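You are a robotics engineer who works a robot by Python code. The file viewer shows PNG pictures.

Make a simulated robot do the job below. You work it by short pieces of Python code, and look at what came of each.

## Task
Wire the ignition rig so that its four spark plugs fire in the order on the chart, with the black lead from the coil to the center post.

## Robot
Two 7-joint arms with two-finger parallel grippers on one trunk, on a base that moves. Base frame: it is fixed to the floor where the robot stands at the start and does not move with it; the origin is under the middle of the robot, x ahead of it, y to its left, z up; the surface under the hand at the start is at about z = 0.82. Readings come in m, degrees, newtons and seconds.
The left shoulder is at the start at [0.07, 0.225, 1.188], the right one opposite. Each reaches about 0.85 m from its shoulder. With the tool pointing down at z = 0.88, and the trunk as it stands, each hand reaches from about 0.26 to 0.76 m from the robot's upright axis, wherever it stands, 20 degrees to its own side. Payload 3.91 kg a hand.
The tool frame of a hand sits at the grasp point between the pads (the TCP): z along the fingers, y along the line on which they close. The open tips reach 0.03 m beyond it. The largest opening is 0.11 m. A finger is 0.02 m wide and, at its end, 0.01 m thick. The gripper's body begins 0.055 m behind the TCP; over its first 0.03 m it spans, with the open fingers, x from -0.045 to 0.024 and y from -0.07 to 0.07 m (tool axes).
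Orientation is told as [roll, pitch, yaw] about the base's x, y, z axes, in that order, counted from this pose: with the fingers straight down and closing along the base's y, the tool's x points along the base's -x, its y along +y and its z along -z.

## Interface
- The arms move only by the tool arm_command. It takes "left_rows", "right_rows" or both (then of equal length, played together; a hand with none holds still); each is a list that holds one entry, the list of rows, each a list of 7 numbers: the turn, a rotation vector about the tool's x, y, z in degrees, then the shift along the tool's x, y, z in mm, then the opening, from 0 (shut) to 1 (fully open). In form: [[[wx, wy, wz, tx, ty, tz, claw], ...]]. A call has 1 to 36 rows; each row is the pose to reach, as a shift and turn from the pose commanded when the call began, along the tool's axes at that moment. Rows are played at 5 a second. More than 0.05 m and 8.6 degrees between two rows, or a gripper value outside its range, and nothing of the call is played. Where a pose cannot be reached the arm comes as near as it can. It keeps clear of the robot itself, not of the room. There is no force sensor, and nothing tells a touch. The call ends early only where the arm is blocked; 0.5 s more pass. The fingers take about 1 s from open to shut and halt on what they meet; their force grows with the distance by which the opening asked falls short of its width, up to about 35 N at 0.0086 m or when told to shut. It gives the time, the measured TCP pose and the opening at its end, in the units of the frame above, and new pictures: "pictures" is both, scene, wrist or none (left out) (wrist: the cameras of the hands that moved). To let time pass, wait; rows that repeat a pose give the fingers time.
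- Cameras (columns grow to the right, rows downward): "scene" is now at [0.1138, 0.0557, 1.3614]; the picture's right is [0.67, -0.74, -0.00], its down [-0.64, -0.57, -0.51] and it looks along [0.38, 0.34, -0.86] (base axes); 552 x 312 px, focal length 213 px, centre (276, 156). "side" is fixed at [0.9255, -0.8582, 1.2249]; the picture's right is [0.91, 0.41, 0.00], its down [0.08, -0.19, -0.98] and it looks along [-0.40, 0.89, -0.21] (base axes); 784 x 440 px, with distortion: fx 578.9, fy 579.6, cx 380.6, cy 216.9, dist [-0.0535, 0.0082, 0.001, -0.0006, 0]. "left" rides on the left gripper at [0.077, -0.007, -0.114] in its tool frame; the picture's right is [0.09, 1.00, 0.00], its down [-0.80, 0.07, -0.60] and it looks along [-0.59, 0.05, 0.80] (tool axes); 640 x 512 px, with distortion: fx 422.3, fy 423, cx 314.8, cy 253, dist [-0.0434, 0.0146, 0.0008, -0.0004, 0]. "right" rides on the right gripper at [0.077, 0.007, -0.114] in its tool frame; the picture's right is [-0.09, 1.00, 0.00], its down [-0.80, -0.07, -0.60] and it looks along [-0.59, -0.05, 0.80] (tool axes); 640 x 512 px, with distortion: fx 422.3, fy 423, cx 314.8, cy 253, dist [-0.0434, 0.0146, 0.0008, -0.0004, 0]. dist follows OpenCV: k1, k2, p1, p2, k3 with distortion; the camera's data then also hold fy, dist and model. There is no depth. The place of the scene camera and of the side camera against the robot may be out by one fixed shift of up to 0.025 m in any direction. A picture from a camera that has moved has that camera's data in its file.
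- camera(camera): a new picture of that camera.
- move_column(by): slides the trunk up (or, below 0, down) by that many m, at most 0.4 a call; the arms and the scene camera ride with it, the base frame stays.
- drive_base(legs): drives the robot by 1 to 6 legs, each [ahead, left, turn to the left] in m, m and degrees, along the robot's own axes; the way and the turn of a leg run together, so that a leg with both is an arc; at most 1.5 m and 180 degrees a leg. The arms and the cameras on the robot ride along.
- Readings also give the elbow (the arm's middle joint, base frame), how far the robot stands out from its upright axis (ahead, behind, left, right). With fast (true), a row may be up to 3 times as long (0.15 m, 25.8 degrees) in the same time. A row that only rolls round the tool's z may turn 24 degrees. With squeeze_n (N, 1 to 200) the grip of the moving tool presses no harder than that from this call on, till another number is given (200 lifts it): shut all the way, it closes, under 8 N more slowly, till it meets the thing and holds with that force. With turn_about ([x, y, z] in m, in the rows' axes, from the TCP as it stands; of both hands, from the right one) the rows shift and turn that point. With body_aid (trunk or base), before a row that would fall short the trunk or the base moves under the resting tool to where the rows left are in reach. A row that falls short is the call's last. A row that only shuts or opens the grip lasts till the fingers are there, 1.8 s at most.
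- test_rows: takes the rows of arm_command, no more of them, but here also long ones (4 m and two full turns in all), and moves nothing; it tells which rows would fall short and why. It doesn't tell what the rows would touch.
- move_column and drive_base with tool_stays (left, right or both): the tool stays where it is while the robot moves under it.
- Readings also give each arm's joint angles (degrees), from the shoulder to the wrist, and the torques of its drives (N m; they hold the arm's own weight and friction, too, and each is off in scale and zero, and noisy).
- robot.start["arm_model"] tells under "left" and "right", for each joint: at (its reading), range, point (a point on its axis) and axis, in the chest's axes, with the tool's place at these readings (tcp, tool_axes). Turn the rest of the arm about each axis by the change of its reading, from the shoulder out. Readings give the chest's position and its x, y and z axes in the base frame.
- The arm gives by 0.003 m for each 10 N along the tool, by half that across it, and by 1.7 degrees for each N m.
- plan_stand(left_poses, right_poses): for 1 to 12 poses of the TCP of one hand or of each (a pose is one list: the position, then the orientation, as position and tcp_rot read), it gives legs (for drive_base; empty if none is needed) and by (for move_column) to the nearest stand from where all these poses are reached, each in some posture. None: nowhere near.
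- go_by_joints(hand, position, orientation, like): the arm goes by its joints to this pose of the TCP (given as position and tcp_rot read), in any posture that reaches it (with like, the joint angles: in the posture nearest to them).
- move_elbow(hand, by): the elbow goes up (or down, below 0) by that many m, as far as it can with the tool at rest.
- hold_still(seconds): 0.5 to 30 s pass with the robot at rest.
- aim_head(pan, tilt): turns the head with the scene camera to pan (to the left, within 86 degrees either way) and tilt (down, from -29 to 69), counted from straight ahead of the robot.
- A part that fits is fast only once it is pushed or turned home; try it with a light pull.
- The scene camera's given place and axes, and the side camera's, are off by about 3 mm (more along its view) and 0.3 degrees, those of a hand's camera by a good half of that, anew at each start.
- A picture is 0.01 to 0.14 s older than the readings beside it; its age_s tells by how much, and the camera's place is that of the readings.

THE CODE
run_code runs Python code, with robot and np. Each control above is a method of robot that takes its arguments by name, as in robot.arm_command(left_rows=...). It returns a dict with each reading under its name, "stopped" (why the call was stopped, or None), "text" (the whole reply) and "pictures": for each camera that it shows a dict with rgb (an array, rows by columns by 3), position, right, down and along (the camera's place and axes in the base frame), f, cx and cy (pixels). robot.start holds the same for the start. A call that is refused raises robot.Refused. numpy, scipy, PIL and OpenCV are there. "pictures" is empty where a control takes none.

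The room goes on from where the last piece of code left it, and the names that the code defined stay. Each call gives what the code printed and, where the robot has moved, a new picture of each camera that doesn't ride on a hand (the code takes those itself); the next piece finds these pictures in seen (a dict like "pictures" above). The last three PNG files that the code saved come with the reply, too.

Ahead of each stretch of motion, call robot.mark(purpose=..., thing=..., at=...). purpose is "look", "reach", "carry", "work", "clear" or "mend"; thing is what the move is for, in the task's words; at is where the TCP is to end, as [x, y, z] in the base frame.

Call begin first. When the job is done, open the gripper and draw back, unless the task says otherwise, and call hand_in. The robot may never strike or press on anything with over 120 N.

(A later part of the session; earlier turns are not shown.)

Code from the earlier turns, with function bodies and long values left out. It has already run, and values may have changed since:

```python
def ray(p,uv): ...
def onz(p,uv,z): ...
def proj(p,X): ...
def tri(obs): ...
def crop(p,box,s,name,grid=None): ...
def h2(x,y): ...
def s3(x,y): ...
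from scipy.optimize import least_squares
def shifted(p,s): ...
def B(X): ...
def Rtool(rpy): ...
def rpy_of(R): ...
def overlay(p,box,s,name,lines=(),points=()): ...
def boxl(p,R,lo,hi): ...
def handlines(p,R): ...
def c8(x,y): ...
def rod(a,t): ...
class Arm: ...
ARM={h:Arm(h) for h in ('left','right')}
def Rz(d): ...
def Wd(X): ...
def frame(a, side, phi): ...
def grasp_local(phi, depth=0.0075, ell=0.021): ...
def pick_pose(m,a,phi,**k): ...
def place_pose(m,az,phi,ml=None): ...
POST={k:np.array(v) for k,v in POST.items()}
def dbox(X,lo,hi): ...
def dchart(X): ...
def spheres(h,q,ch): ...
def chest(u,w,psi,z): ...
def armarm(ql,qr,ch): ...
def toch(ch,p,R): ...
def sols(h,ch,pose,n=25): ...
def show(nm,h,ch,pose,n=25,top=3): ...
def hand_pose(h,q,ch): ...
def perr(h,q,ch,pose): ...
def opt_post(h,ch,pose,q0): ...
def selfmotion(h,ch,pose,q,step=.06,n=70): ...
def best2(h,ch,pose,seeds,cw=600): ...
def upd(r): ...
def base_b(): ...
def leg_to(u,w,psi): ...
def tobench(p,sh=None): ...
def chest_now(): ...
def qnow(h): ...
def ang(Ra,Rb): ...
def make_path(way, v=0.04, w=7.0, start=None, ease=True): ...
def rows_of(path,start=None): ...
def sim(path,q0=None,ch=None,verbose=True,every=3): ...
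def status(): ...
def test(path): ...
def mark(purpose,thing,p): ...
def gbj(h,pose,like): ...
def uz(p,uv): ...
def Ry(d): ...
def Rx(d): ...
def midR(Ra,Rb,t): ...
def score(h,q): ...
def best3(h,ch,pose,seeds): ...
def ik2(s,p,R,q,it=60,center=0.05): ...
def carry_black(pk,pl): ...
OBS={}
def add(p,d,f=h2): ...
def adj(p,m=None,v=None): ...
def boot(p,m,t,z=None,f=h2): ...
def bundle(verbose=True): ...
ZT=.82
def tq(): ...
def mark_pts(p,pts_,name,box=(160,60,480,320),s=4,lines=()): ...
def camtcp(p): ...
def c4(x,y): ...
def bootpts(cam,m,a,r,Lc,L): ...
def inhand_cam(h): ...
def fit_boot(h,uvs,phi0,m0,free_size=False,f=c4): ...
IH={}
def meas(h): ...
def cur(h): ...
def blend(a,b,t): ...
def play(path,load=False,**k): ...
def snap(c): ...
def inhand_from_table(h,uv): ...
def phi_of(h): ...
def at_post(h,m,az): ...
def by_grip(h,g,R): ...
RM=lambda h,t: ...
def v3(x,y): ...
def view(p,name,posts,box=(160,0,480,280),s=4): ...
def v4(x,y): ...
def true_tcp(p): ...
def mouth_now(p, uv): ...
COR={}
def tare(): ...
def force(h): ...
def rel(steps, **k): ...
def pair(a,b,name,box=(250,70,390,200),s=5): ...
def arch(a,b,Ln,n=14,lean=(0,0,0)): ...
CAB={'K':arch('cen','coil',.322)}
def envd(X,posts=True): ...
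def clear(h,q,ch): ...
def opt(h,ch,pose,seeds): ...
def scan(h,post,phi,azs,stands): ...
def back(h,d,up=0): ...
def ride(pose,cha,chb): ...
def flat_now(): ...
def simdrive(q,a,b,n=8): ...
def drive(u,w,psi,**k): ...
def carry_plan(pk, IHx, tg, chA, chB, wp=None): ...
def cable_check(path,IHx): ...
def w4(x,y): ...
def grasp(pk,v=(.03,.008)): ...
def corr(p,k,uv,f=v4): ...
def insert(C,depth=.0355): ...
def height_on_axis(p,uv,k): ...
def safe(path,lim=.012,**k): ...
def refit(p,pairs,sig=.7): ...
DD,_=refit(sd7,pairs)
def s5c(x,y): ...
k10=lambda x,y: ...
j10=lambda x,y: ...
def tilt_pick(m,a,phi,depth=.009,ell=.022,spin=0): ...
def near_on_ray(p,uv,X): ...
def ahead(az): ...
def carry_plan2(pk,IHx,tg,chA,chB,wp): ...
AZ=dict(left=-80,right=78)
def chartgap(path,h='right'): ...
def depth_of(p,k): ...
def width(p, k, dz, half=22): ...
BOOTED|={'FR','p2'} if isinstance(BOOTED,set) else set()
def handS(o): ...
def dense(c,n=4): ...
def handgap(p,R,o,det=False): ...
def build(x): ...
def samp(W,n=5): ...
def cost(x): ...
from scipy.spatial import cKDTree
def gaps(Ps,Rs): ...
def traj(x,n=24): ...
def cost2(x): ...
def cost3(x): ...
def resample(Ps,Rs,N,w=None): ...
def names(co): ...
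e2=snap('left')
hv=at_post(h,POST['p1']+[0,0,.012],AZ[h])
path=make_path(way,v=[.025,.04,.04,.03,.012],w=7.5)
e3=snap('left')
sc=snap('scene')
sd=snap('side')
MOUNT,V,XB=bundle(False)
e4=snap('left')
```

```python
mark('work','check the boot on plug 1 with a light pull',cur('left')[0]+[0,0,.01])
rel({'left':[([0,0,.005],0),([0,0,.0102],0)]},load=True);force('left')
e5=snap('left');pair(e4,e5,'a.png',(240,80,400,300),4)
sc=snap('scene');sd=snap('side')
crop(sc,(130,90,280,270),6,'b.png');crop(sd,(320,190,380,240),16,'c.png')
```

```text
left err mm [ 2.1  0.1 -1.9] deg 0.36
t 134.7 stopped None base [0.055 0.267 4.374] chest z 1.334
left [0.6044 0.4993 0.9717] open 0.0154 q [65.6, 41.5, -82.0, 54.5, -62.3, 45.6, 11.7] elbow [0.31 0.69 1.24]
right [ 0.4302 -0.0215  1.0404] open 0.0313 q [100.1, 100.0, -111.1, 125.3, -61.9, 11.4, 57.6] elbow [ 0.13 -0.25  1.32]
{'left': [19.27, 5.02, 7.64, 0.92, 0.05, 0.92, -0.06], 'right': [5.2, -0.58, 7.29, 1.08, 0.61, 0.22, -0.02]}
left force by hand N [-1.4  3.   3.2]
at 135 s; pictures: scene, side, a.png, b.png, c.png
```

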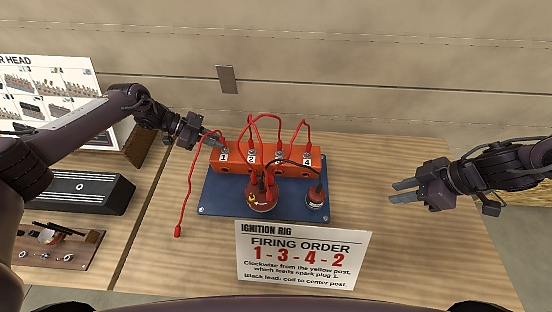

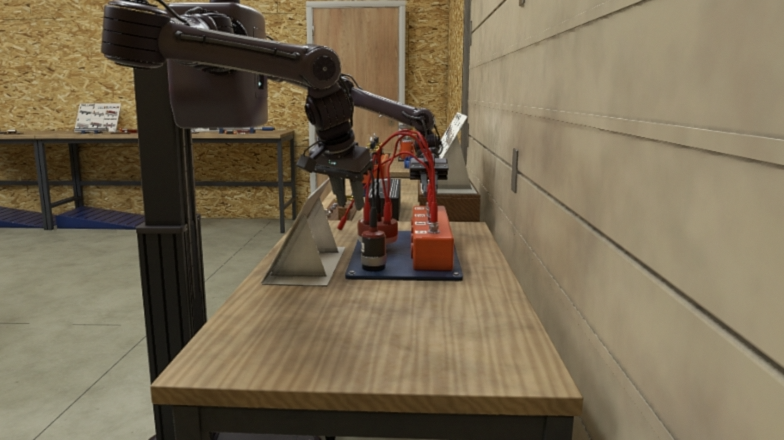

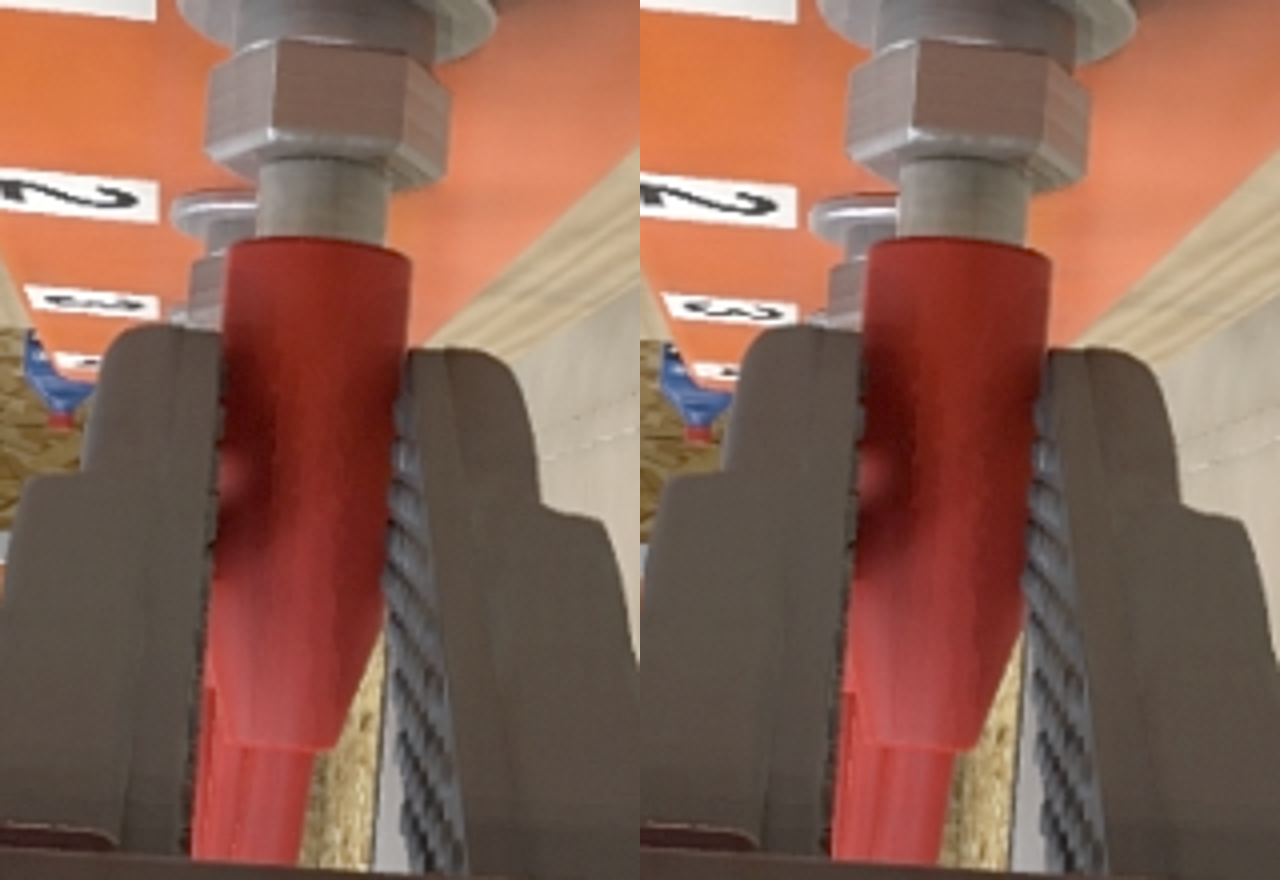

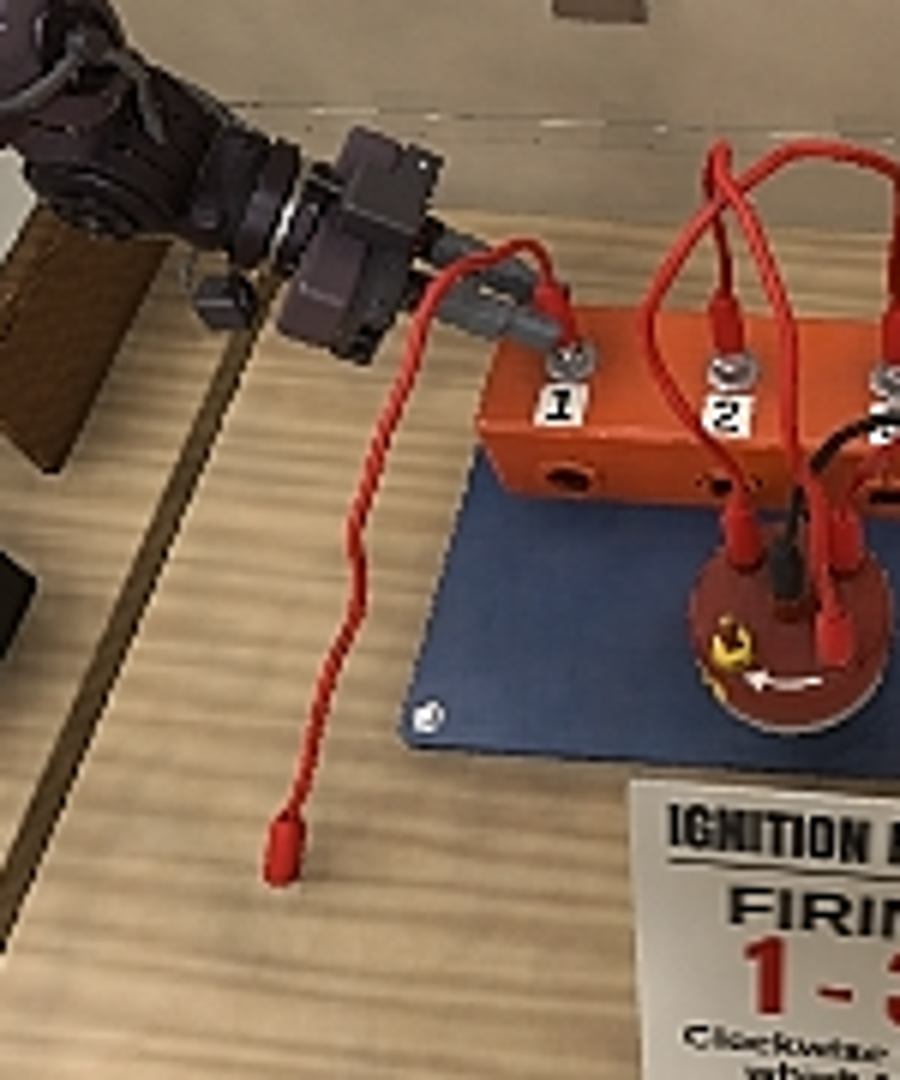

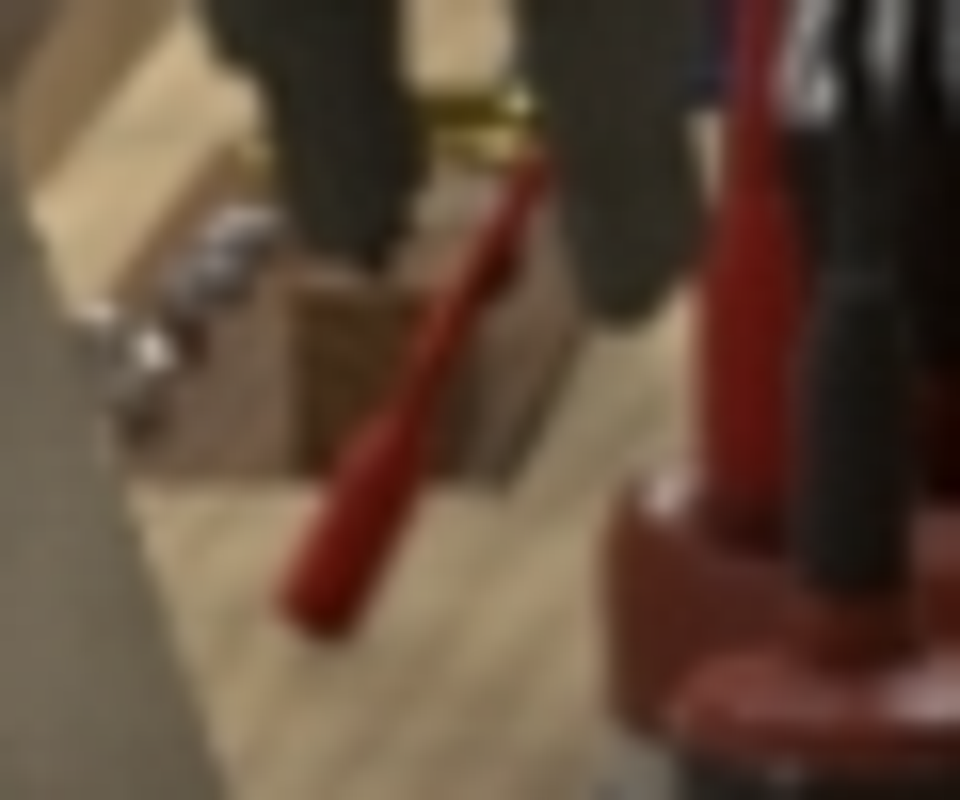

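```python
print({k:v.round(4) for k,v in XB.items() if k.startswith('bolt')})
bFL=XB['boltFR']+XB['boltBL']-XB['boltBR'];print(bFL)
kp=[bFL,XB['boltFR'],XB['boltBR'],POST['FL']]+[POST[k]*[1,1,0]+[0,0,.909] for k in('p1','p2','p3','p4')]
print(proj(sc,kp))
overlay(sc,(165,135,345,245),7,'a.png',(),kp)
crop(sc,(160,205,200,245),24,'b.png')
```

```text
{'boltFR': array([0.421 , 0.1241, 0.8314]), 'boltBR': array([0.6574, 0.1243, 0.8321]), 'boltBL': array([0.6561, 0.5361, 0.8327])}
[0.4197 0.5359 0.832 ]
[[200.9027 208.0493]
 [325.933  216.5428]
 [322.3834 155.9356]
 [251.1519 191.7755]
 [225.5184 149.6419]
 [252.3    151.1404]
 [279.3473 152.5992]
 [306.7621 154.274 ]]
at 135 s; pictures: a.png, b.png
```

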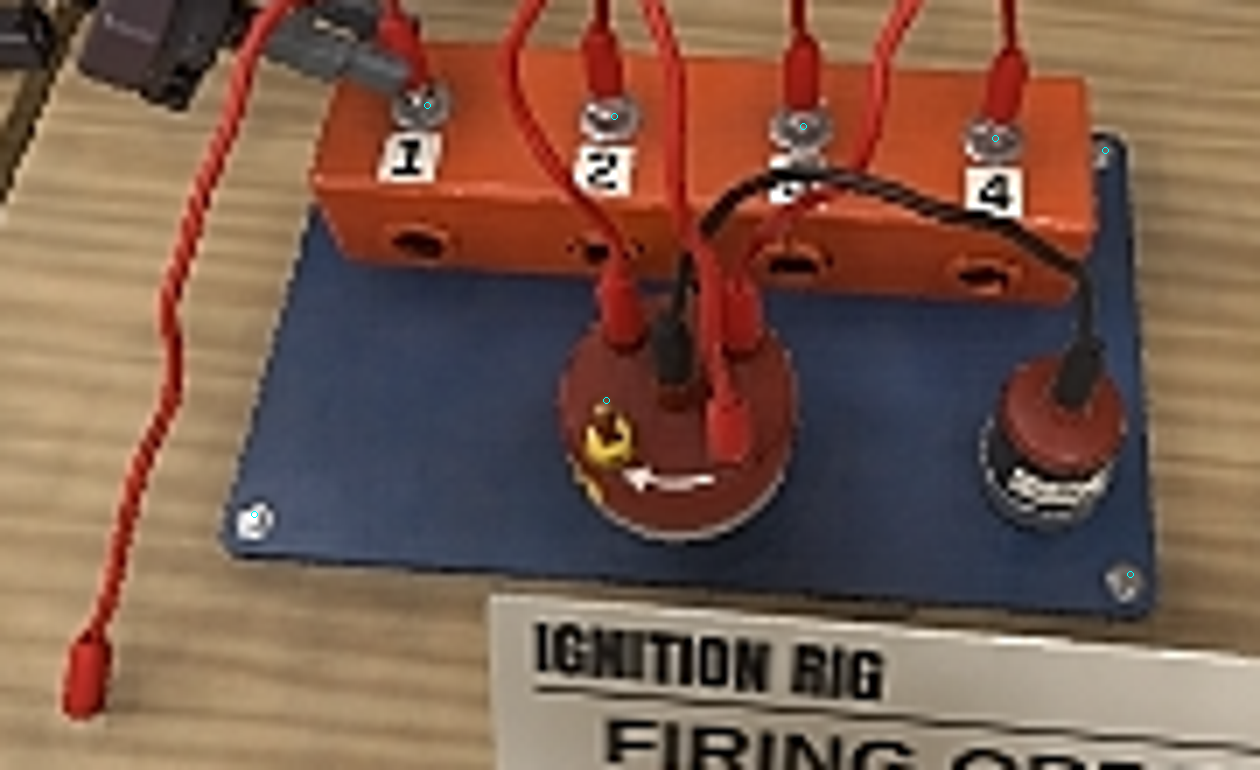

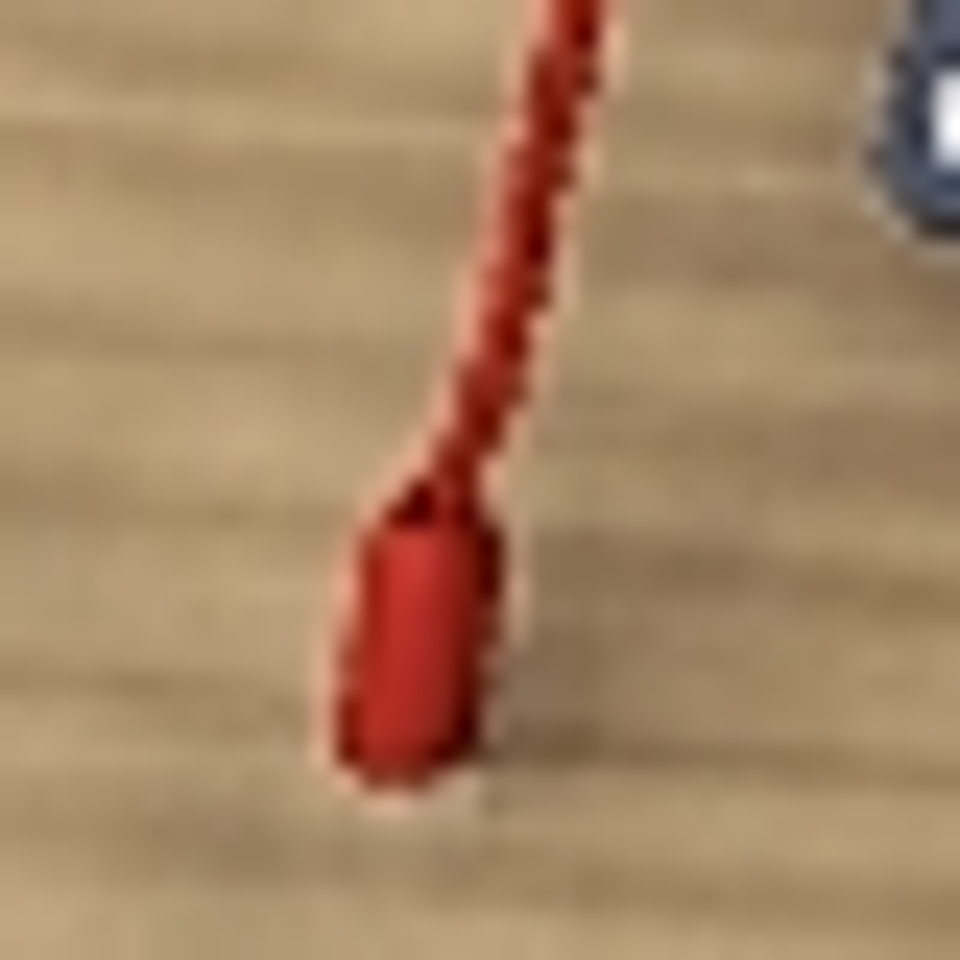

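```python
s7=lambda x,y:np.array([165+x/7-.5,135+y/7-.5]);s24=lambda x,y:np.array([160+x/24-.5,205+y/24-.5]);t16=lambda x,y:np.array([320+x/16-.5,190+y/16-.5])
sc2,_=refit(sc,list(zip(kp,[s7(253,521),s7(1124,582),s7(1101,155),s7(605,408),s7(422,106),s7(609,118),s7(800,129),s7(993,141)])))
mN,r_=tri([(sc2,s24(404,735)),(DD,t16(313,620))]);print(mN,r_)
tN,r_=tri([(sc2,s24(442,492)),(DD,t16(402,418))]);print(tN,r_,np.linalg.norm(mN-tN))
aN=(mN-tN)/np.linalg.norm(mN-tN);print(aN,np.degrees(np.arcsin(-aN[2])),np.degrees(np.arctan2(aN[1],aN[0])))
crop(sd,(320,110,460,240),8,'a.png')
for phi,spin in((56,0),(56,20),(56,-20),(56,45),(56,-45)):
    pk_=tilt_pick(mN,aN,phi,spin=spin);print(phi,spin,pk_[0],pk_[1][:,2],pk_[1][:,0])
```

```text
refit [ 0.0025 -0.0005  0.0004 -0.0016  0.0004 -0.0002] 0.49009516711794276
[0.3343 0.5918 0.8219] [0.9, 0.9]
[0.3542 0.5765 0.8652] [0.5, 0.5] 0.050002986074760405
[-0.3978  0.3058 -0.865 ] 59.885617687315026 142.4455481796778
56 0 [0.3332 0.5927 0.8622] [ 0.3461 -0.2661 -0.8997] [-0.7132  0.5484 -0.4366]
56 20 [0.3385 0.5978 0.8616] [ 0.139  -0.4645 -0.8746] [-0.5735  0.6822 -0.4535]
56 -20 [0.3296 0.5862 0.8616] [ 0.4846 -0.0149 -0.8746] [-0.8067  0.379  -0.4535]
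56 45 [0.3467 0.6014 0.8591] [-0.1777 -0.6028 -0.7778] [-0.3599  0.7755 -0.5188]
56 -45 [0.3282 0.5774 0.8591] [ 0.5369  0.3267 -0.7778] [-0.8419  0.1485 -0.5188]
at 135 s; pictures: a.png
```

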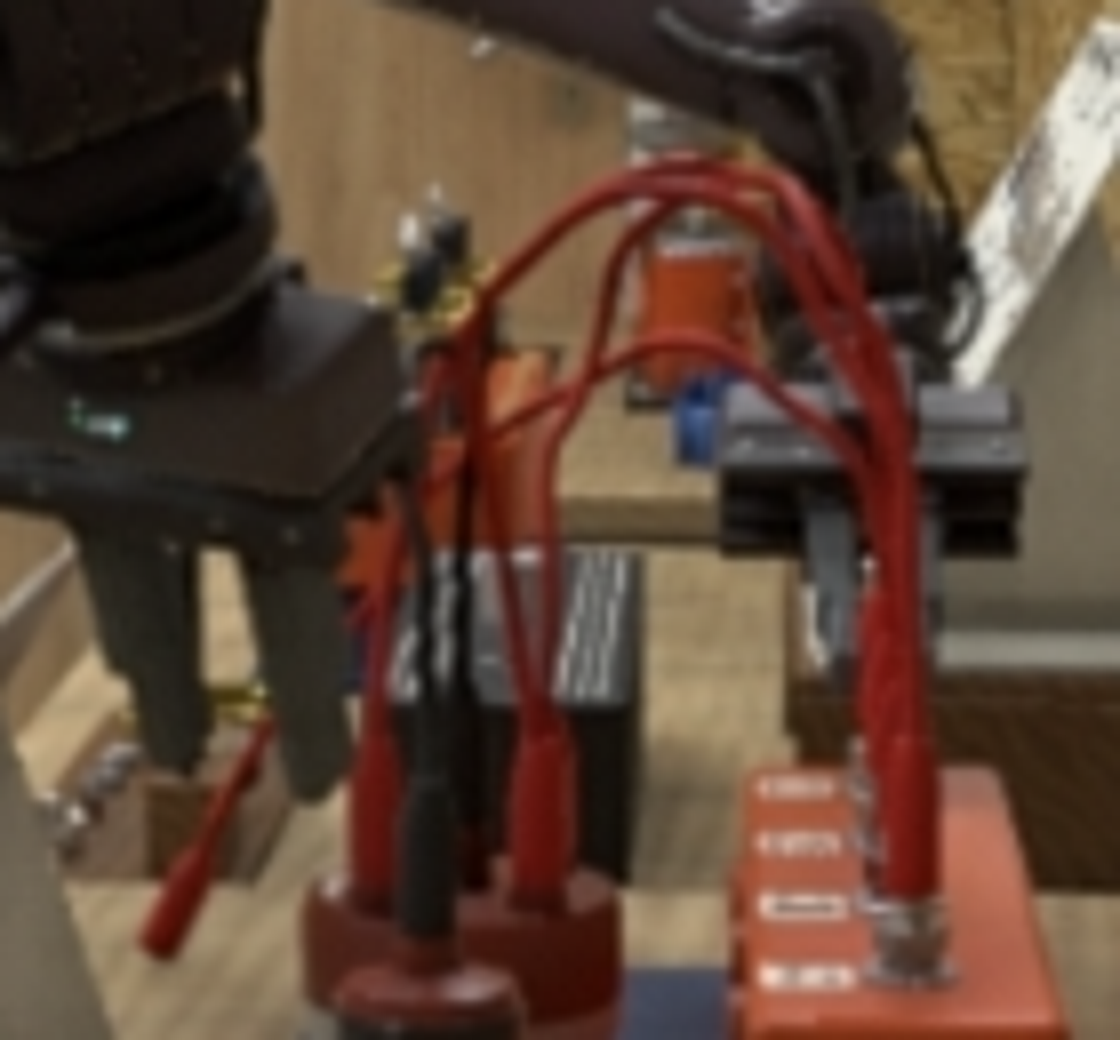

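```python
s6=lambda x,y:np.array([130+x/6-.5,90+y/6-.5]);t8=lambda x,y:np.array([320+x/8-.5,110+y/8-.5])
scp=[s7(*a) for a in[(95,630),(115,570),(135,480),(170,400),(168,305),(200,200),(240,80)]]+[s6(*a) for a in[(430,300),(460,265),(520,243),(545,270)]]
sdp=dense(np.array([t8(*a) for a in[(200,850),(270,730),(360,600),(430,490),(490,435),(580,385),(630,350),(680,340),(720,352),(760,380),(850,455),(880,520),(885,600)]]),10)
cabA=[];j0=0
for uv in scp:
    rr=[tri([(sc2,uv),(DD,b)]) for b in sdp];j=j0+int(np.argmin([r[1][0]+(0 if .42<r[0][1]<.65 else 99) for r in rr[j0:j0+40]]));j0=j;cabA.append(rr[j][0]);print(j,rr[j][0].round(3),rr[j][1])
CAB['A']=dense(np.array(cabA+[POST['p1']+[0,0,.02]]),3);BOOTED.add('p1')
h='left';mN[2]=.8235
for spin in (0,10,20,30):
    pk_=tilt_pick(mN,aN,56,spin=spin);hv_=(pk_[0]-pk_[1][:,2]*.05,pk_[1])
    qq=qnow(h)
    for pose in (hv_,pk_):
        qq,e=ARM[h].ik(*toch(chest_now(),*pose),qq,it=60,center=.03);print(spin,np.degrees(qq).round(),round(e*1000,1),clear(h,qq,chest_now()))
    print(' turn',ang(cur(h)[1],pk_[1]))
print([j['range'] for j in robot.start['arm_model']['left']['joints']] if 'joints' in robot.start['arm_model']['left'] else robot.start['arm_model']['left'])
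```

```text
0 [0.355 0.576 0.865] [0.5, 0.5]
6 [0.372 0.562 0.896] [0.2, 0.2]
14 [0.398 0.546 0.937] [0.2, 0.2]
20 [0.42  0.527 0.969] [0.0, 0.0]
29 [0.443 0.522 1.006] [0.0, 0.0]
42 [0.474 0.509 1.035] [0.4, 0.4]
57 [0.512 0.497 1.06 ] [0.0, 0.0]
67 [0.53  0.493 1.066] [0.3, 0.3]
84 [0.555 0.488 1.06 ] [0.0, 0.0]
100 [0.595 0.476 1.03 ] [0.2, 0.2]
114 [0.606 0.473 0.996] [0.3, 0.3]
0 [ 15. 100. -73. 127. -10.  -9.  59.] 0.0 (np.float64(0.09956937617923253), 'cableA')
0 [ 13.  89. -72. 119. -11. -12.  57.] 0.0 (np.float64(0.05548160078809814), 'cableA')
 turn 58.088570458385895
10 [ 20.  98. -72. 121. -21.   3.  55.] 0.0 (np.float64(0.09226203201314938), 'rods')
10 [ 18.  88. -71. 115. -21.  -2.  53.] 0.0 (np.float64(0.05553488114207231), 'cableA')
 turn 49.891290632453696
20 [ 25.  94. -70. 114. -33.  13.  48.] 0.0 (np.float64(0.055997855845517086), 'rods')
20 [ 22.  85. -70. 109. -31.   8.  47.] 0.0 (np.float64(0.055427988109357805), 'cableA')
 turn 42.41663845839228
30 [ 33.  88. -72. 105. -46.  21.  39.] 0.0 (np.float64(0.024647959084892045), 'rods')
30 [ 30.  81. -73. 102. -42.  16.  39.] 0.0 (np.float64(0.05040037948267628), 'rods')
 turn 36.11751434332454
{'at': [13.2, 145.14, 1.33, 110.78, -83.84, 56.3, 107.9], 'range': [[-66.0, 170.0], [-23.0, 147.0], [-147.0, 147.0], [2.0, 144.0], [-84.0, 84.0], [-115.0, 115.0], [-172.0, 172.0]], 'point': [[0.0666, 0.1533, 0.0006], [0.0666, 0.2233, 0.0007], [0.0495, 0.2746, 0.0726], [0.0291, 0.394, 0.2453], [0.31, 0.3417, 0.2462], [0.3293, 0.4011, 0.2048], [0.3296, 0.4012, 0.1498]], 'axis': [[0.0, -1.0, -0.0015], [0.9729, -0.0003, 0.2311], [0.1897, -0.5705, -0.7991], [0.1548, 0.8211, -0.5494], [-0.1666, -0.5265, -0.8337], [-0.9516, 0.3074, -0.004], [-0.0048, -0.0018, 1.0]], 'slides': [False, False, False, False, False, False,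 False], 'tcp': [0.3302, 0.4015, 0.0148], 'tool_axes': [[-1.0, 0.0001, -0.0048], [0.0001, 1.0, 0.0018], [0.0048, 0.0018, -1.0]]}
at 135 s; pictures: none, as the robot has not moved
```

```python
pkN=tilt_pick(mN,aN,56,spin=15,ell=.023);hvN=(pkN[0]-pkN[1][:,2]*.05,pkN[1]);Ra=cur(h)[1]
stL={h:(cur(h)[0]+[0,0,-.0016],Ra,.03)}
way={h:[(back(h,.04,.003)[0],Ra,.032),(np.array([.56,.585,1.025]),midR(Ra,pkN[1],.3),.04),(np.array([.42,.622,.99]),midR(Ra,pkN[1],.8),.04),hvN+(.04,)]}
path=make_path(way,v=[.025,.04,.045,.035],w=7.5,start=stL)
sim(path,every=1);test(path)
tA=cKDTree(dense(CAB['A'],4))
def fingergap(path,h,tree):
    out=[]
    for p_,R_,o_ in path[h]:
        H=handS(o_);out.append((tree.query(p_+H[:,:3]@R_.T)[0]-H[:,3]-.003).min())
    return np.round(out,3)
print(fingergap(path,h,tA))
```

```text
0 l [ 68  42 -85  54 -62  48  12] e0 0.058 cableA aa 0.517
 1 l [ 71  44 -88  54 -63  51  12] e0 0.068 stand aa 0.519
 2 l [ 71  51 -85  61 -64  46  17] e0 0.060 stand aa 0.526
 3 l [ 70  60 -81  73 -63  40  25] e0 0.077 stand aa 0.536
 4 l [ 66  69 -79  84 -60  35  33] e0 0.107 cableA aa 0.542
 5 l [ 62  78 -78  95 -56  30  40] e0 0.090 rods aa 0.547
 6 l [ 58  86 -78 105 -51  24  46] e0 0.059 rods aa 0.549
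 7 l [ 55  92 -80 112 -47  19  50] e0 0.055 rods aa 0.550
 8 l [ 52  95 -82 115 -42  16  51] e0 0.050 rods aa 0.550
 9 l [ 48  97 -86 117 -37  13  51] e0 0.051 rods aa 0.550
10 l [ 45  97 -89 118 -32   9  51] e0 0.066 rods aa 0.550
11 l [ 43  96 -90 118 -29   7  51] e0 0.074 rods aa 0.550
N 12 {'left': (np.float64(0.05), 'rods', 8), 'right': (9, '')} armarm 0.517
every row is in reach
[0.022 0.027 0.051 0.072 0.068 0.059 0.057 0.05  0.046 0.045 0.042 0.04 ]
at 135 s; pictures: scene, side
```

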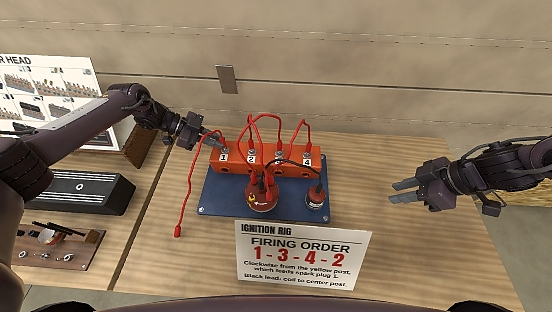

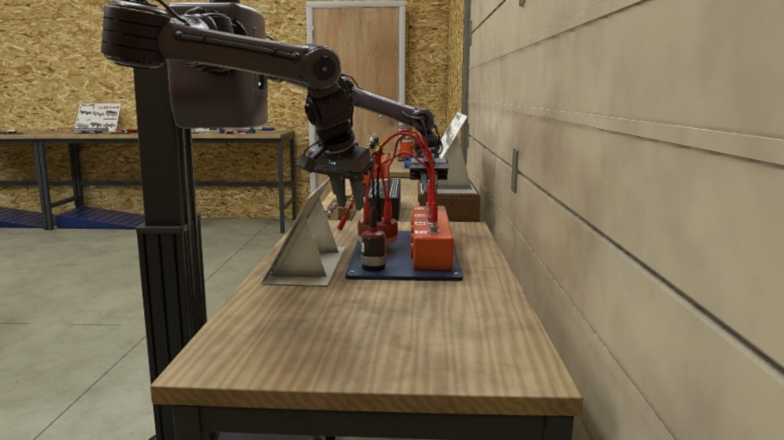

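```python
mark('clear','let go of the boot on plug 1',cur(h)[0])
rel({h:[([0,0,-.0016],.03)]},load=True)
e6=snap('left')
mark('reach','free boot of the last red lead',hvN[0])
safe(path)
e7=snap('left');sc=snap('scene');sd=snap('side')
overlay(adj(e7),(160,20,480,300),4,'a.png',(),[mN,mN-.046*aN])
crop(sd,(320,190,380,240),16,'b.png');crop(e6,(200,60,440,300),4,'c.png')
```

```text
left err mm [0.6 2.  1.1] deg 0.19
t 135.5 stopped None base [0.055 0.267 4.374] chest z 1.336
left [0.6044 0.4993 0.9701] open 0.0304 q [65.7, 41.5, -82.1, 54.5, -62.5, 45.6, 11.7] elbow [0.31 0.69 1.24]
right [ 0.4302 -0.0215  1.0404] open 0.0313 q [100.1, 100.1, -111.1, 125.4, -61.9, 11.4, 57.6] elbow [ 0.13 -0.25  1.32]
{'left': [18.5, 2.81, 6.28, 1.04, 0.17, 0.71, -0.17], 'right': [4.42, -1.62, 6.72, 0.47, 0.78, 0.28, 0.06]}
least clearance 0.05 ('left', 8, 'rods')
left err mm [ 0.2  0.9 -2. ] deg 0.25
t 138.3 stopped None base [0.055 0.267 4.374] chest z 1.338
left [0.3277 0.6178 0.9079] open 0.0395 q [37.1, 95.7, -84.6, 117.3, -28.2, 7.2, 51.0] elbow [0.08 0.79 1.35]
right [ 0.4302 -0.0215  1.0404] open 0.0313 q [99.9, 99.6, -111.5, 124.9, -61.3, 11.3, 57.5] elbow [ 0.13 -0.26  1.32]
{'left': [4.77, 10.8, 5.23, 2.4, 0.39, 0.21, -0.15], 'right': [4.64, -0.85, 7.03, 0.97, 0.69, 0.25, 0.01]}
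at 138 s; pictures: scene, side, a.png, b.png, c.png
```

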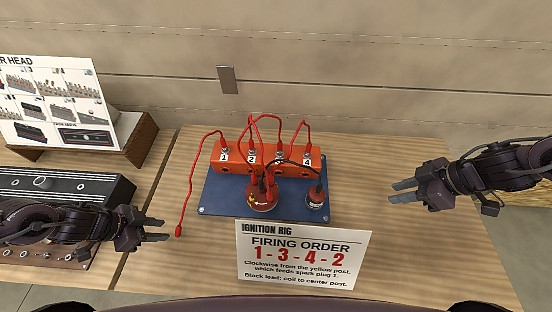

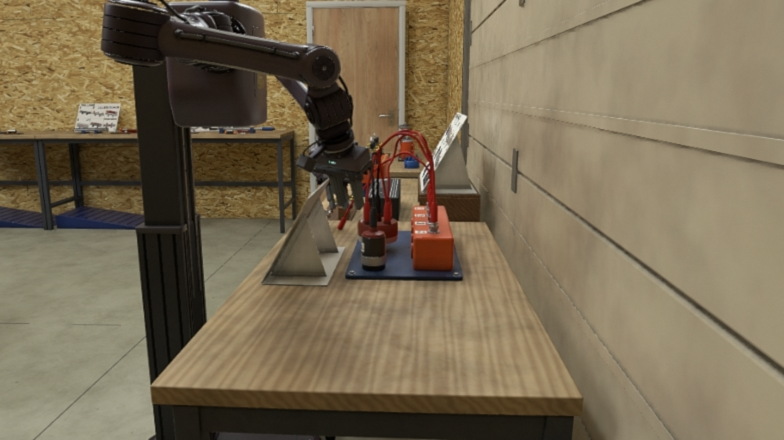

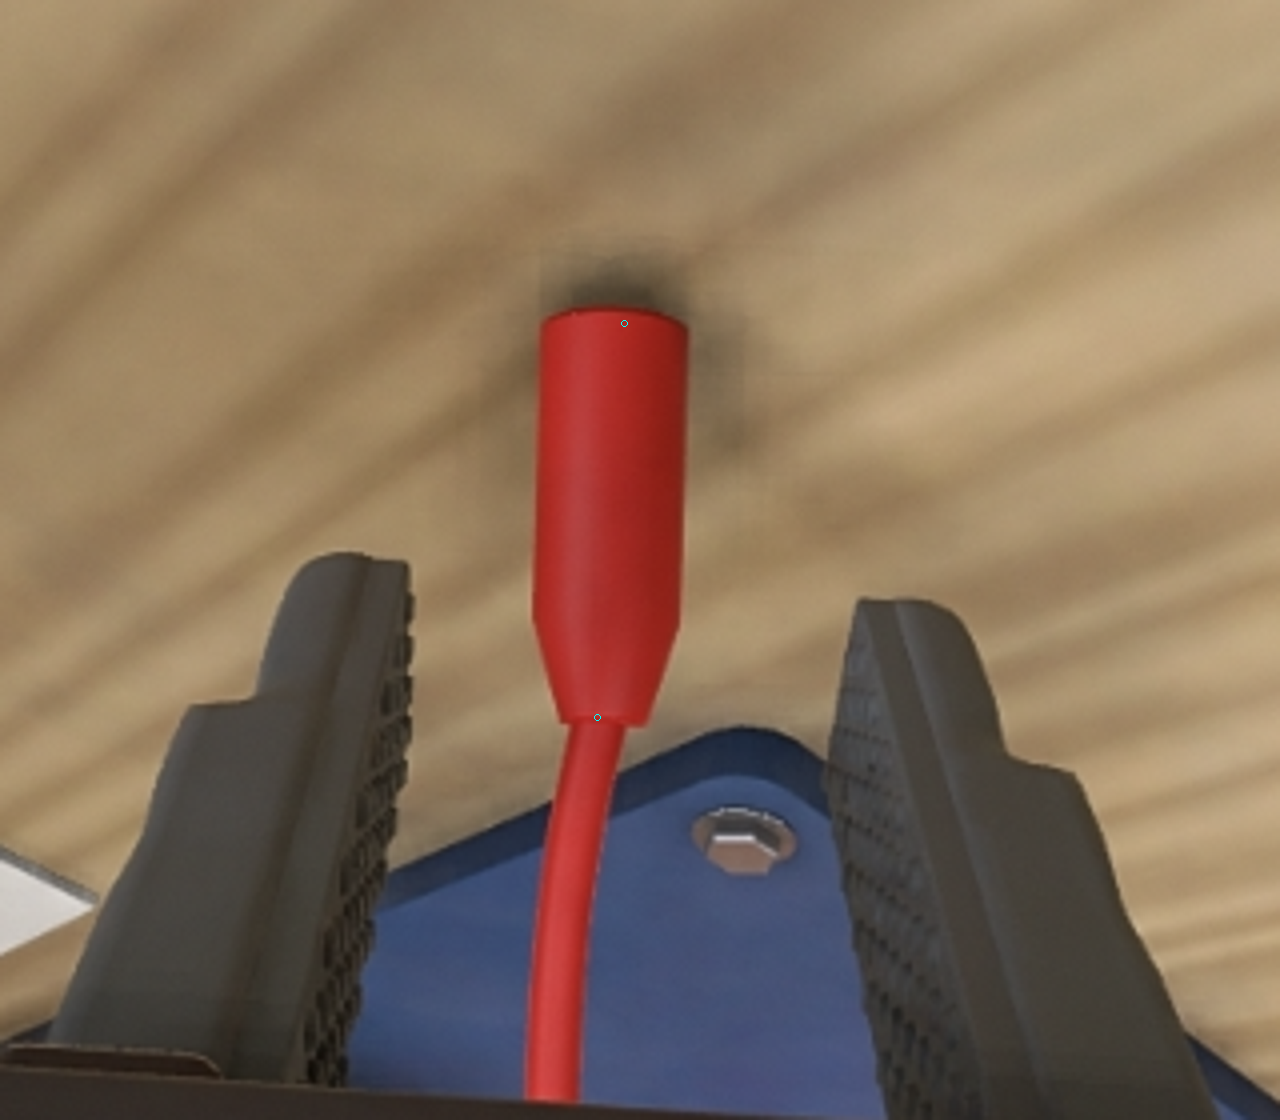

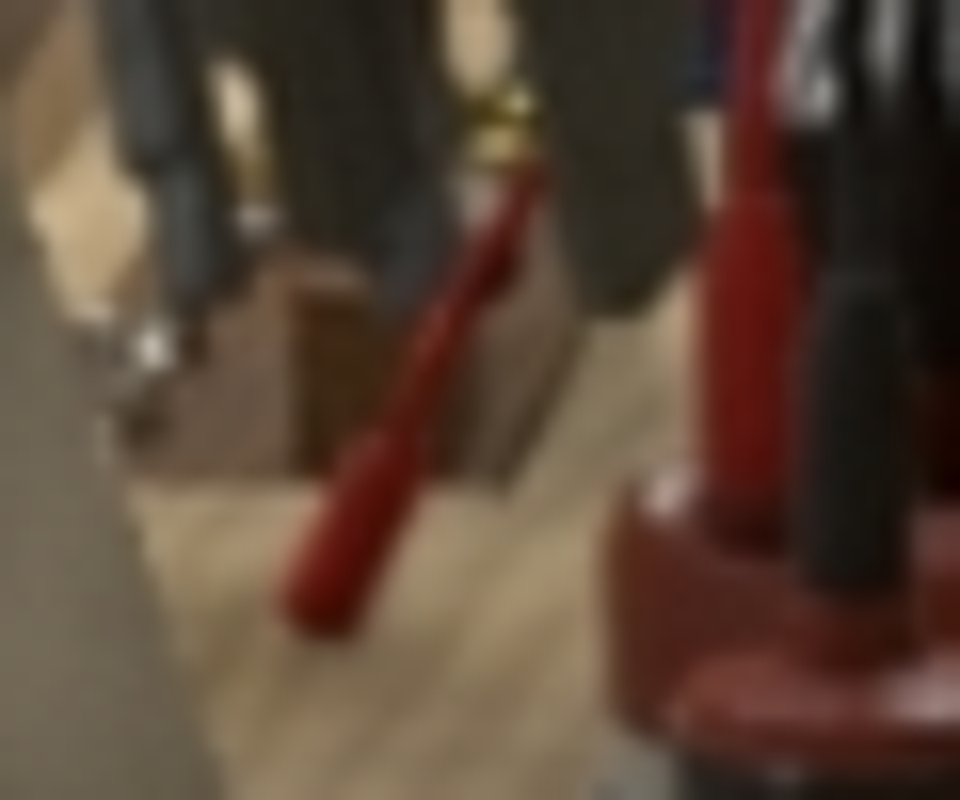

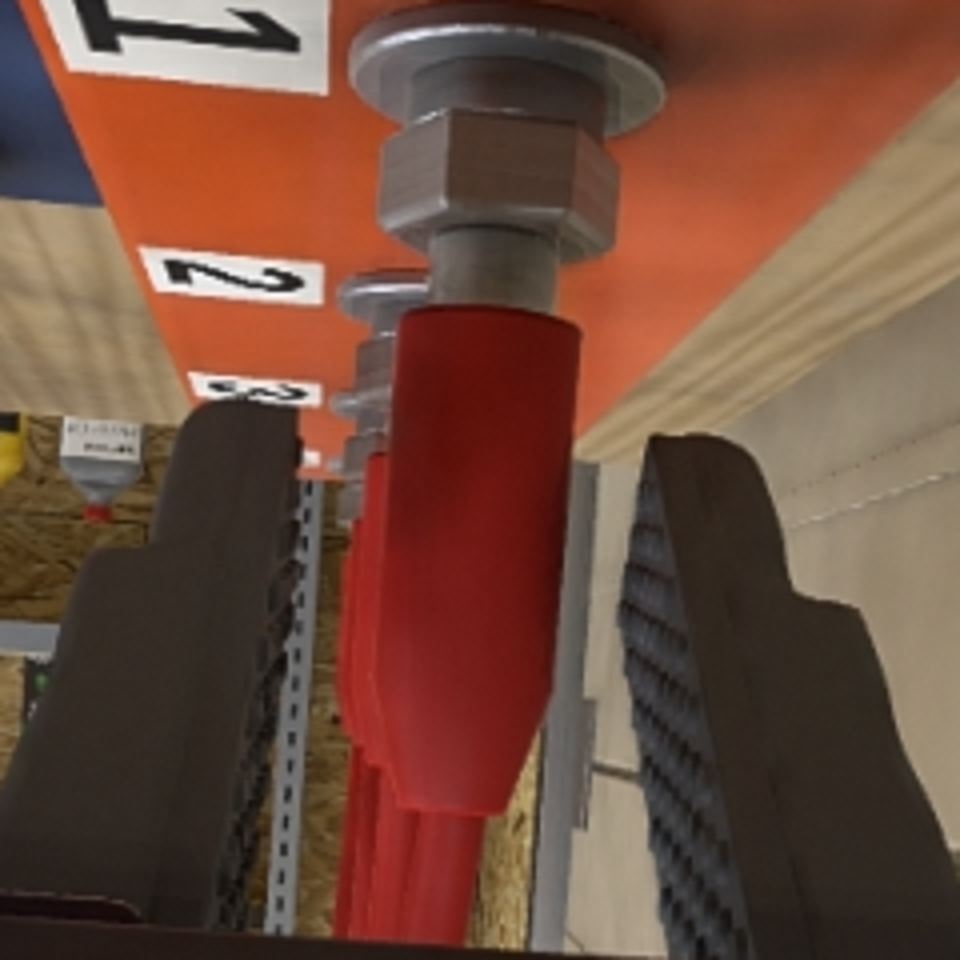

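```python
from scipy.spatial import ConvexHull
from scipy.ndimage import map_coordinates,gaussian_filter
PROF=[(0,.0083),(.0006,.00875),(.0340,.00875),(.046,.0052)]
def hull(cam,m,a,prof=PROF):
    e1_=np.cross(a,[0.3,.5,.8]);e1_/=np.linalg.norm(e1_);e2_=np.cross(a,e1_);t=np.linspace(0,2*np.pi,72,endpoint=False)
    X=np.concatenate([m-a*s+r*(np.cos(t)[:,None]*e1_+np.sin(t)[:,None]*e2_) for s,r in prof]);U=np.atleast_2d(proj(cam,X));H=ConvexHull(U);return U[H.vertices],H.equations
def redness(p):
    I=p['rgb'].astype(float);return I[...,1]
def edges(p,cam,m,a,w=2.5,n=120,skip=.55):
    U,_=hull(cam,m,a);U=np.vstack([U,U[:1]]);L=np.r_[0,np.cumsum(np.linalg.norm(np.diff(U,axis=0),axis=1))];s=np.linspace(0,L[-1],n,endpoint=False)
    at=lambda s:np.stack([np.interp(s%L[-1],L,U[:,i]) for i in(0,1)],1);P_=at(s);T=at(s+.3)-at(s-.3);T/=np.linalg.norm(T,axis=1)[:,None];Nn=np.stack([T[:,1],-T[:,0]],1)
    G=redness(p);out=[];tl=proj(cam,m-.046*a);rad=np.linalg.norm(proj(cam,m-.046*a)-proj(cam,m-.040*a));ts=np.linspace(-w,w,41)
    for q_,n_ in zip(P_,Nn):
        if np.linalg.norm(q_-tl)<rad*1.1: continue
        v=map_coordinates(G,[q_[1]+ts*n_[1],q_[0]+ts*n_[0]],order=3);g=np.gradient(v);k=g.argmax()
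        if 3<k<37 and v[-1]-v[0]>15:
            wg=np.clip(g-.5*g[k],0,None);out.append(q_+n_*(wg@ts)/wg.sum())
    return np.array(out)
def sdist(cam,m,a,E_,prof=PROF): _,Eq=hull(cam,m,a,prof);return (E_@Eq[:,:2].T+Eq[:,2]).max(1)
cw=adj(e7);m0=near_on_ray(cw,w4(615,328),mN);t0_=near_on_ray(cw,w4(605,724),mN-.046*aN);a0=(m0-t0_)/np.linalg.norm(m0-t0_);print(m0,t0_,np.linalg.norm(m0-t0_))
Ew=edges(e7,cw,m0,a0);Es=edges(sd,DD,mN,aN,w=2,n=40);Ec=edges(sc,sc2,mN,aN,w=2,n=40);print(len(Ew),len(Es),len(Ec))
def unp_(x): a=a0+x[3]*cw['right']+x[4]*cw['along'];return x[:3],a/np.linalg.norm(a)
for use in ((1,0,0),(1,1,0),(1,0,1),(1,1,1)):
    def fres(x):
        m,a=unp_(x);pr=[(0,.0083),(.0006,.00875),(.034+x[5],.00875),(.046+x[6],.0052)]
        return np.r_[sdist(cw,m,a,Ew,pr)/.25,use[1]*(sdist(DD,m,a,Es-x[7:9])-x[11])/.25,use[2]*(sdist(sc2,m,a,Ec-x[9:11])-x[12])/.25,x[5:7]/.001,x[7:11]/.7,x[11:13]/.5,(m[2]-ZT-.0083*np.sqrt(1-a[2]**2))/.001]
    s_=least_squares(fres,np.r_[m0,np.zeros(10)],x_scale=[.001]*3+[.02]*2+[.001]*2+[.5]*6,loss='soft_l1');m_,a_=unp_(s_.x)
    J=s_.jac;sig=np.sqrt(np.diag(np.linalg.inv(J.T@J)))
    al=cur(h)[1].T@a_;print(use,m_,a_,'phi',np.degrees(np.arctan2(al[0],al[2])).round(1),'+-',np.degrees(sig[4]).round(1),'y',np.degrees(al[1]).round(1),s_.x[5:].round(4),np.sqrt(np.mean(s_.fun**2)).round(2))
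```

```text
[0.3338 0.5908 0.8241] [0.3536 0.5781 0.8637] 0.04610861229251884
100 27 39
(1, 0, 0) [0.3345 0.5897 0.8227] [-0.4389  0.2953 -0.8486] phi 57.2 +- 1.1 y -2.4 [0.0004 0.0004 0.     0.     0.     0.     0.     0.    ] 0.4
(1, 1, 0) [0.3347 0.5895 0.8226] [-0.4307  0.2847 -0.8564] phi 56.4 +- 0.9 y -2.3 [ 0.0004  0.0004  0.4472 -0.1062  0.      0.     -0.3282  0.    ] 0.44
(1, 0, 1) [0.3347 0.5896 0.8226] [-0.432   0.2864 -0.8552] phi 56.5 +- 0.6 y -2.4 [ 0.0004  0.0004 -0.      0.      0.2407  0.0597  0.     -0.0491] 0.5
(1, 1, 1) [0.3347 0.5895 0.8225] [-0.4297  0.2835 -0.8573] phi 56.3 +- 0.6 y -2.3 [ 0.0004  0.0004  0.4452 -0.1149  0.2411  0.0685 -0.3271 -0.0468] 0.53
at 138 s; pictures: none, as the robot has not moved
```

```python
mN2,aN2=m_,a_
side_=cur(h)[1][:,2]-aN2*(cur(h)[1][:,2]@aN2);side_/=np.linalg.norm(side_)
Rg=frame(aN2,side_,56);mlg,alg=grasp_local(56,.0085,.0225);pg=mN2-Rg@mlg
print(mlg,ang(Rg,cur(h)[1]),min((pg+Rg@[x,y,.03])[2] for x in(-.01,.01) for y in(-.027,.027)))
path=make_path({h:[(pg-Rg[:,2]*.012,Rg,.034),(pg,Rg,.034)]},v=[.025,.008]);path[h].append((pg,Rg,0))
mark('reach','free boot of the last red lead',pg)
play(path)
e8=snap('left');overlay(adj(e8),(160,20,480,300),4,'a.png',(),[mN2,mN2-.046*aN2])
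```

```text
[0.0163 0.     0.0375] 2.8308506063928203 0.827805081625341
left err mm [0.8 1.  0.1] deg 0.35
t 140.4 stopped None base [0.055 0.267 4.374] chest z 1.338
left [0.3382 0.5954 0.8629] open 0.0165 q [34.8, 86.7, -86.0, 112.2, -25.6, 2.6, 53.7] elbow [0.11 0.79 1.31]
right [ 0.4302 -0.0215  1.0404] open 0.0313 q [99.9, 99.6, -111.5, 124.9, -61.3, 11.3, 57.5] elbow [ 0.13 -0.26  1.32]
{'left': [5.06, 10.29, 4.85, 2.99, 0.44, 0.22, -0.11], 'right': [4.93, -1.01, 7.02, 1.01, 0.68, 0.25, -0.01]}
at 140 s; pictures: scene, side, a.png
```

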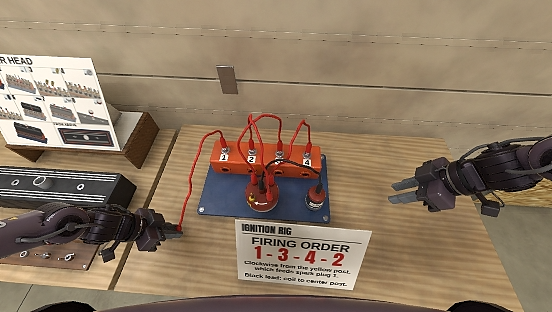

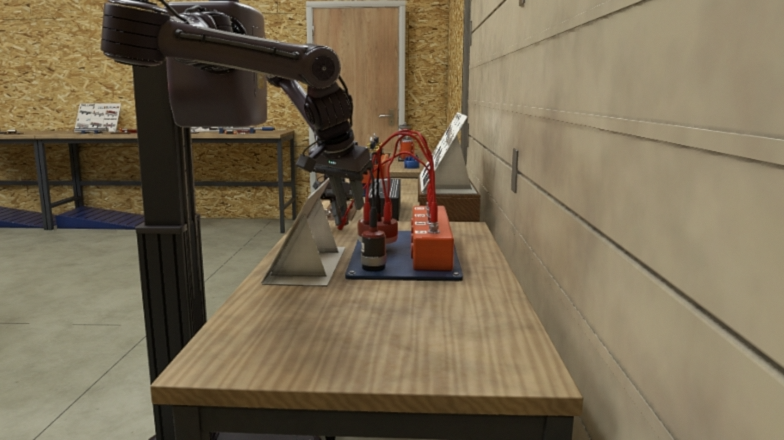

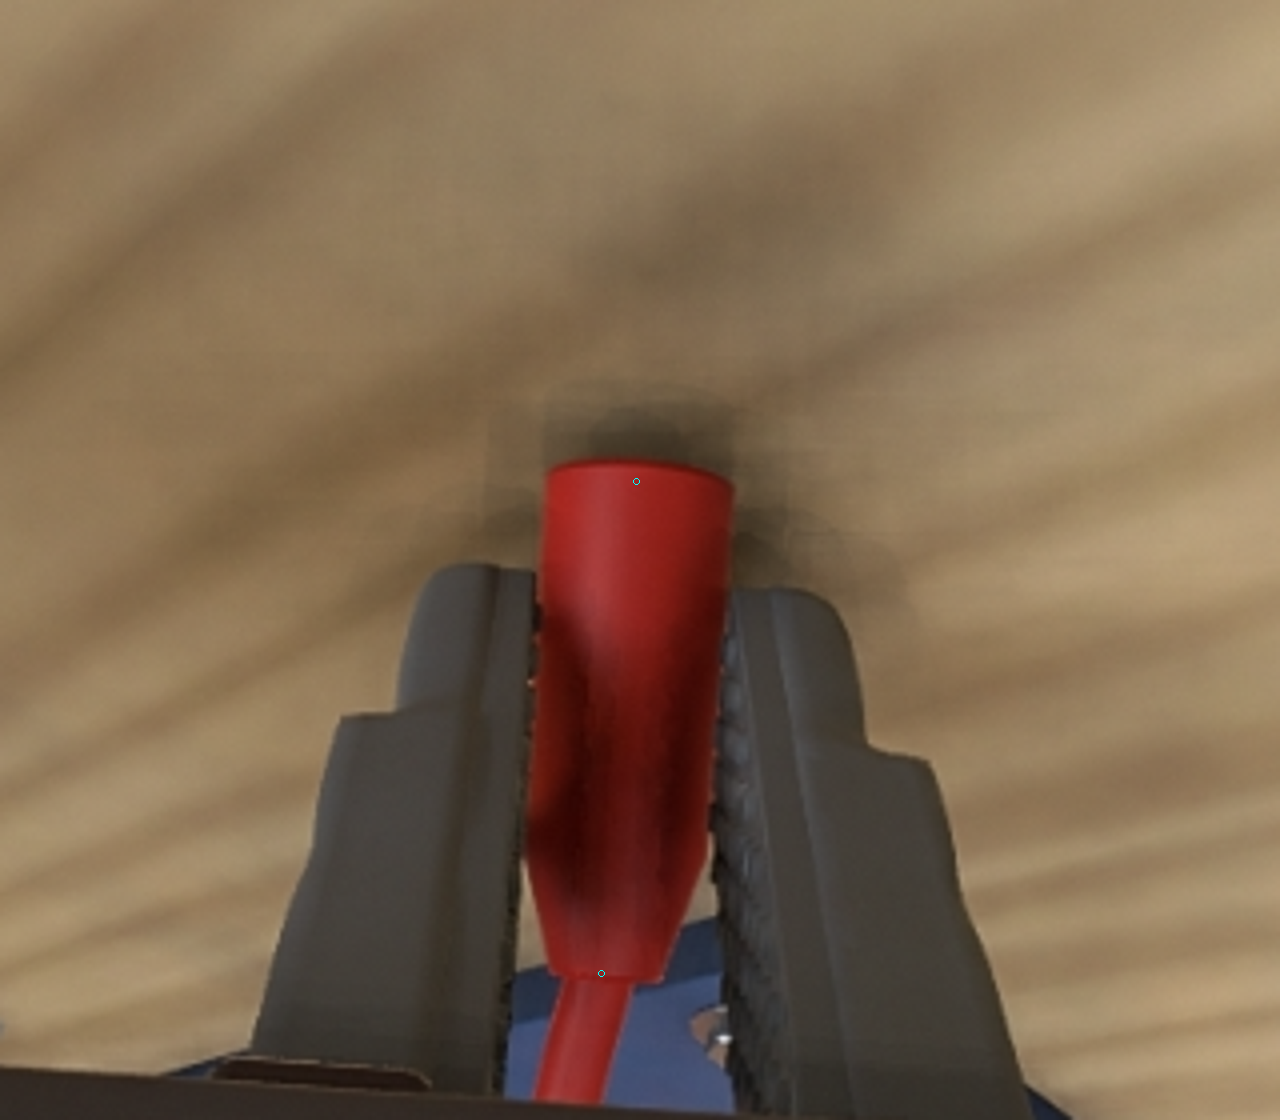

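```python
ci=inhand_cam(h)
def fit_inhand(p,m,a):
    E_=edges(p,ci,m,a,w=3,n=200);y=(E_[:,1]-20+.5)*4;E_=E_[(y<560)|(y>880)]
    un=lambda x:(x[:3],(a+x[3]*ci['right']+x[4]*ci['along'])/np.linalg.norm(a+x[3]*ci['right']+x[4]*ci['along']))
    pr=[(0,.0083),(.0006,.00875),(.0344,.00875),(.0464,.0052)]
    s=least_squares(lambda x:np.r_[sdist(ci,*un(x),E_,pr)/.25,x[4]/.1],np.r_[m,0,0],x_scale=[.001]*3+[.02]*2,loss='soft_l1');m,a=un(s.x)
    print(len(E_),m,'phi',np.degrees(np.arctan2(a[0],a[2])).round(1),'y',np.degrees(a[1]).round(1),np.sqrt(np.mean(s.fun**2)).round(2));return m,a
IH_old=IH[h];mo,ao=fit_inhand(e2,*IH_old);print(IH_old)
o_,v_=ray(ci,w4(641,481));mg=o_+v_*((mlg-o_)@v_);print(mg)
mn,an=fit_inhand(e8,mg,alg)
print('with offset',mn+IH_old[0]-mo)
```

```text
69 [ 0.0138 -0.      0.0404] phi 57.8 y -0.0 0.83
(array([ 0.015 , -0.0002,  0.0371]), array([ 0.8287, -0.    ,  0.5597]))
[ 0.0163 -0.0001  0.0375]
62 [ 0.0157 -0.      0.0391] phi 56.0 y 0.1 1.28
with offset [ 0.017  -0.0002  0.0358]
at 140 s; pictures: none, as the robot has not moved
```

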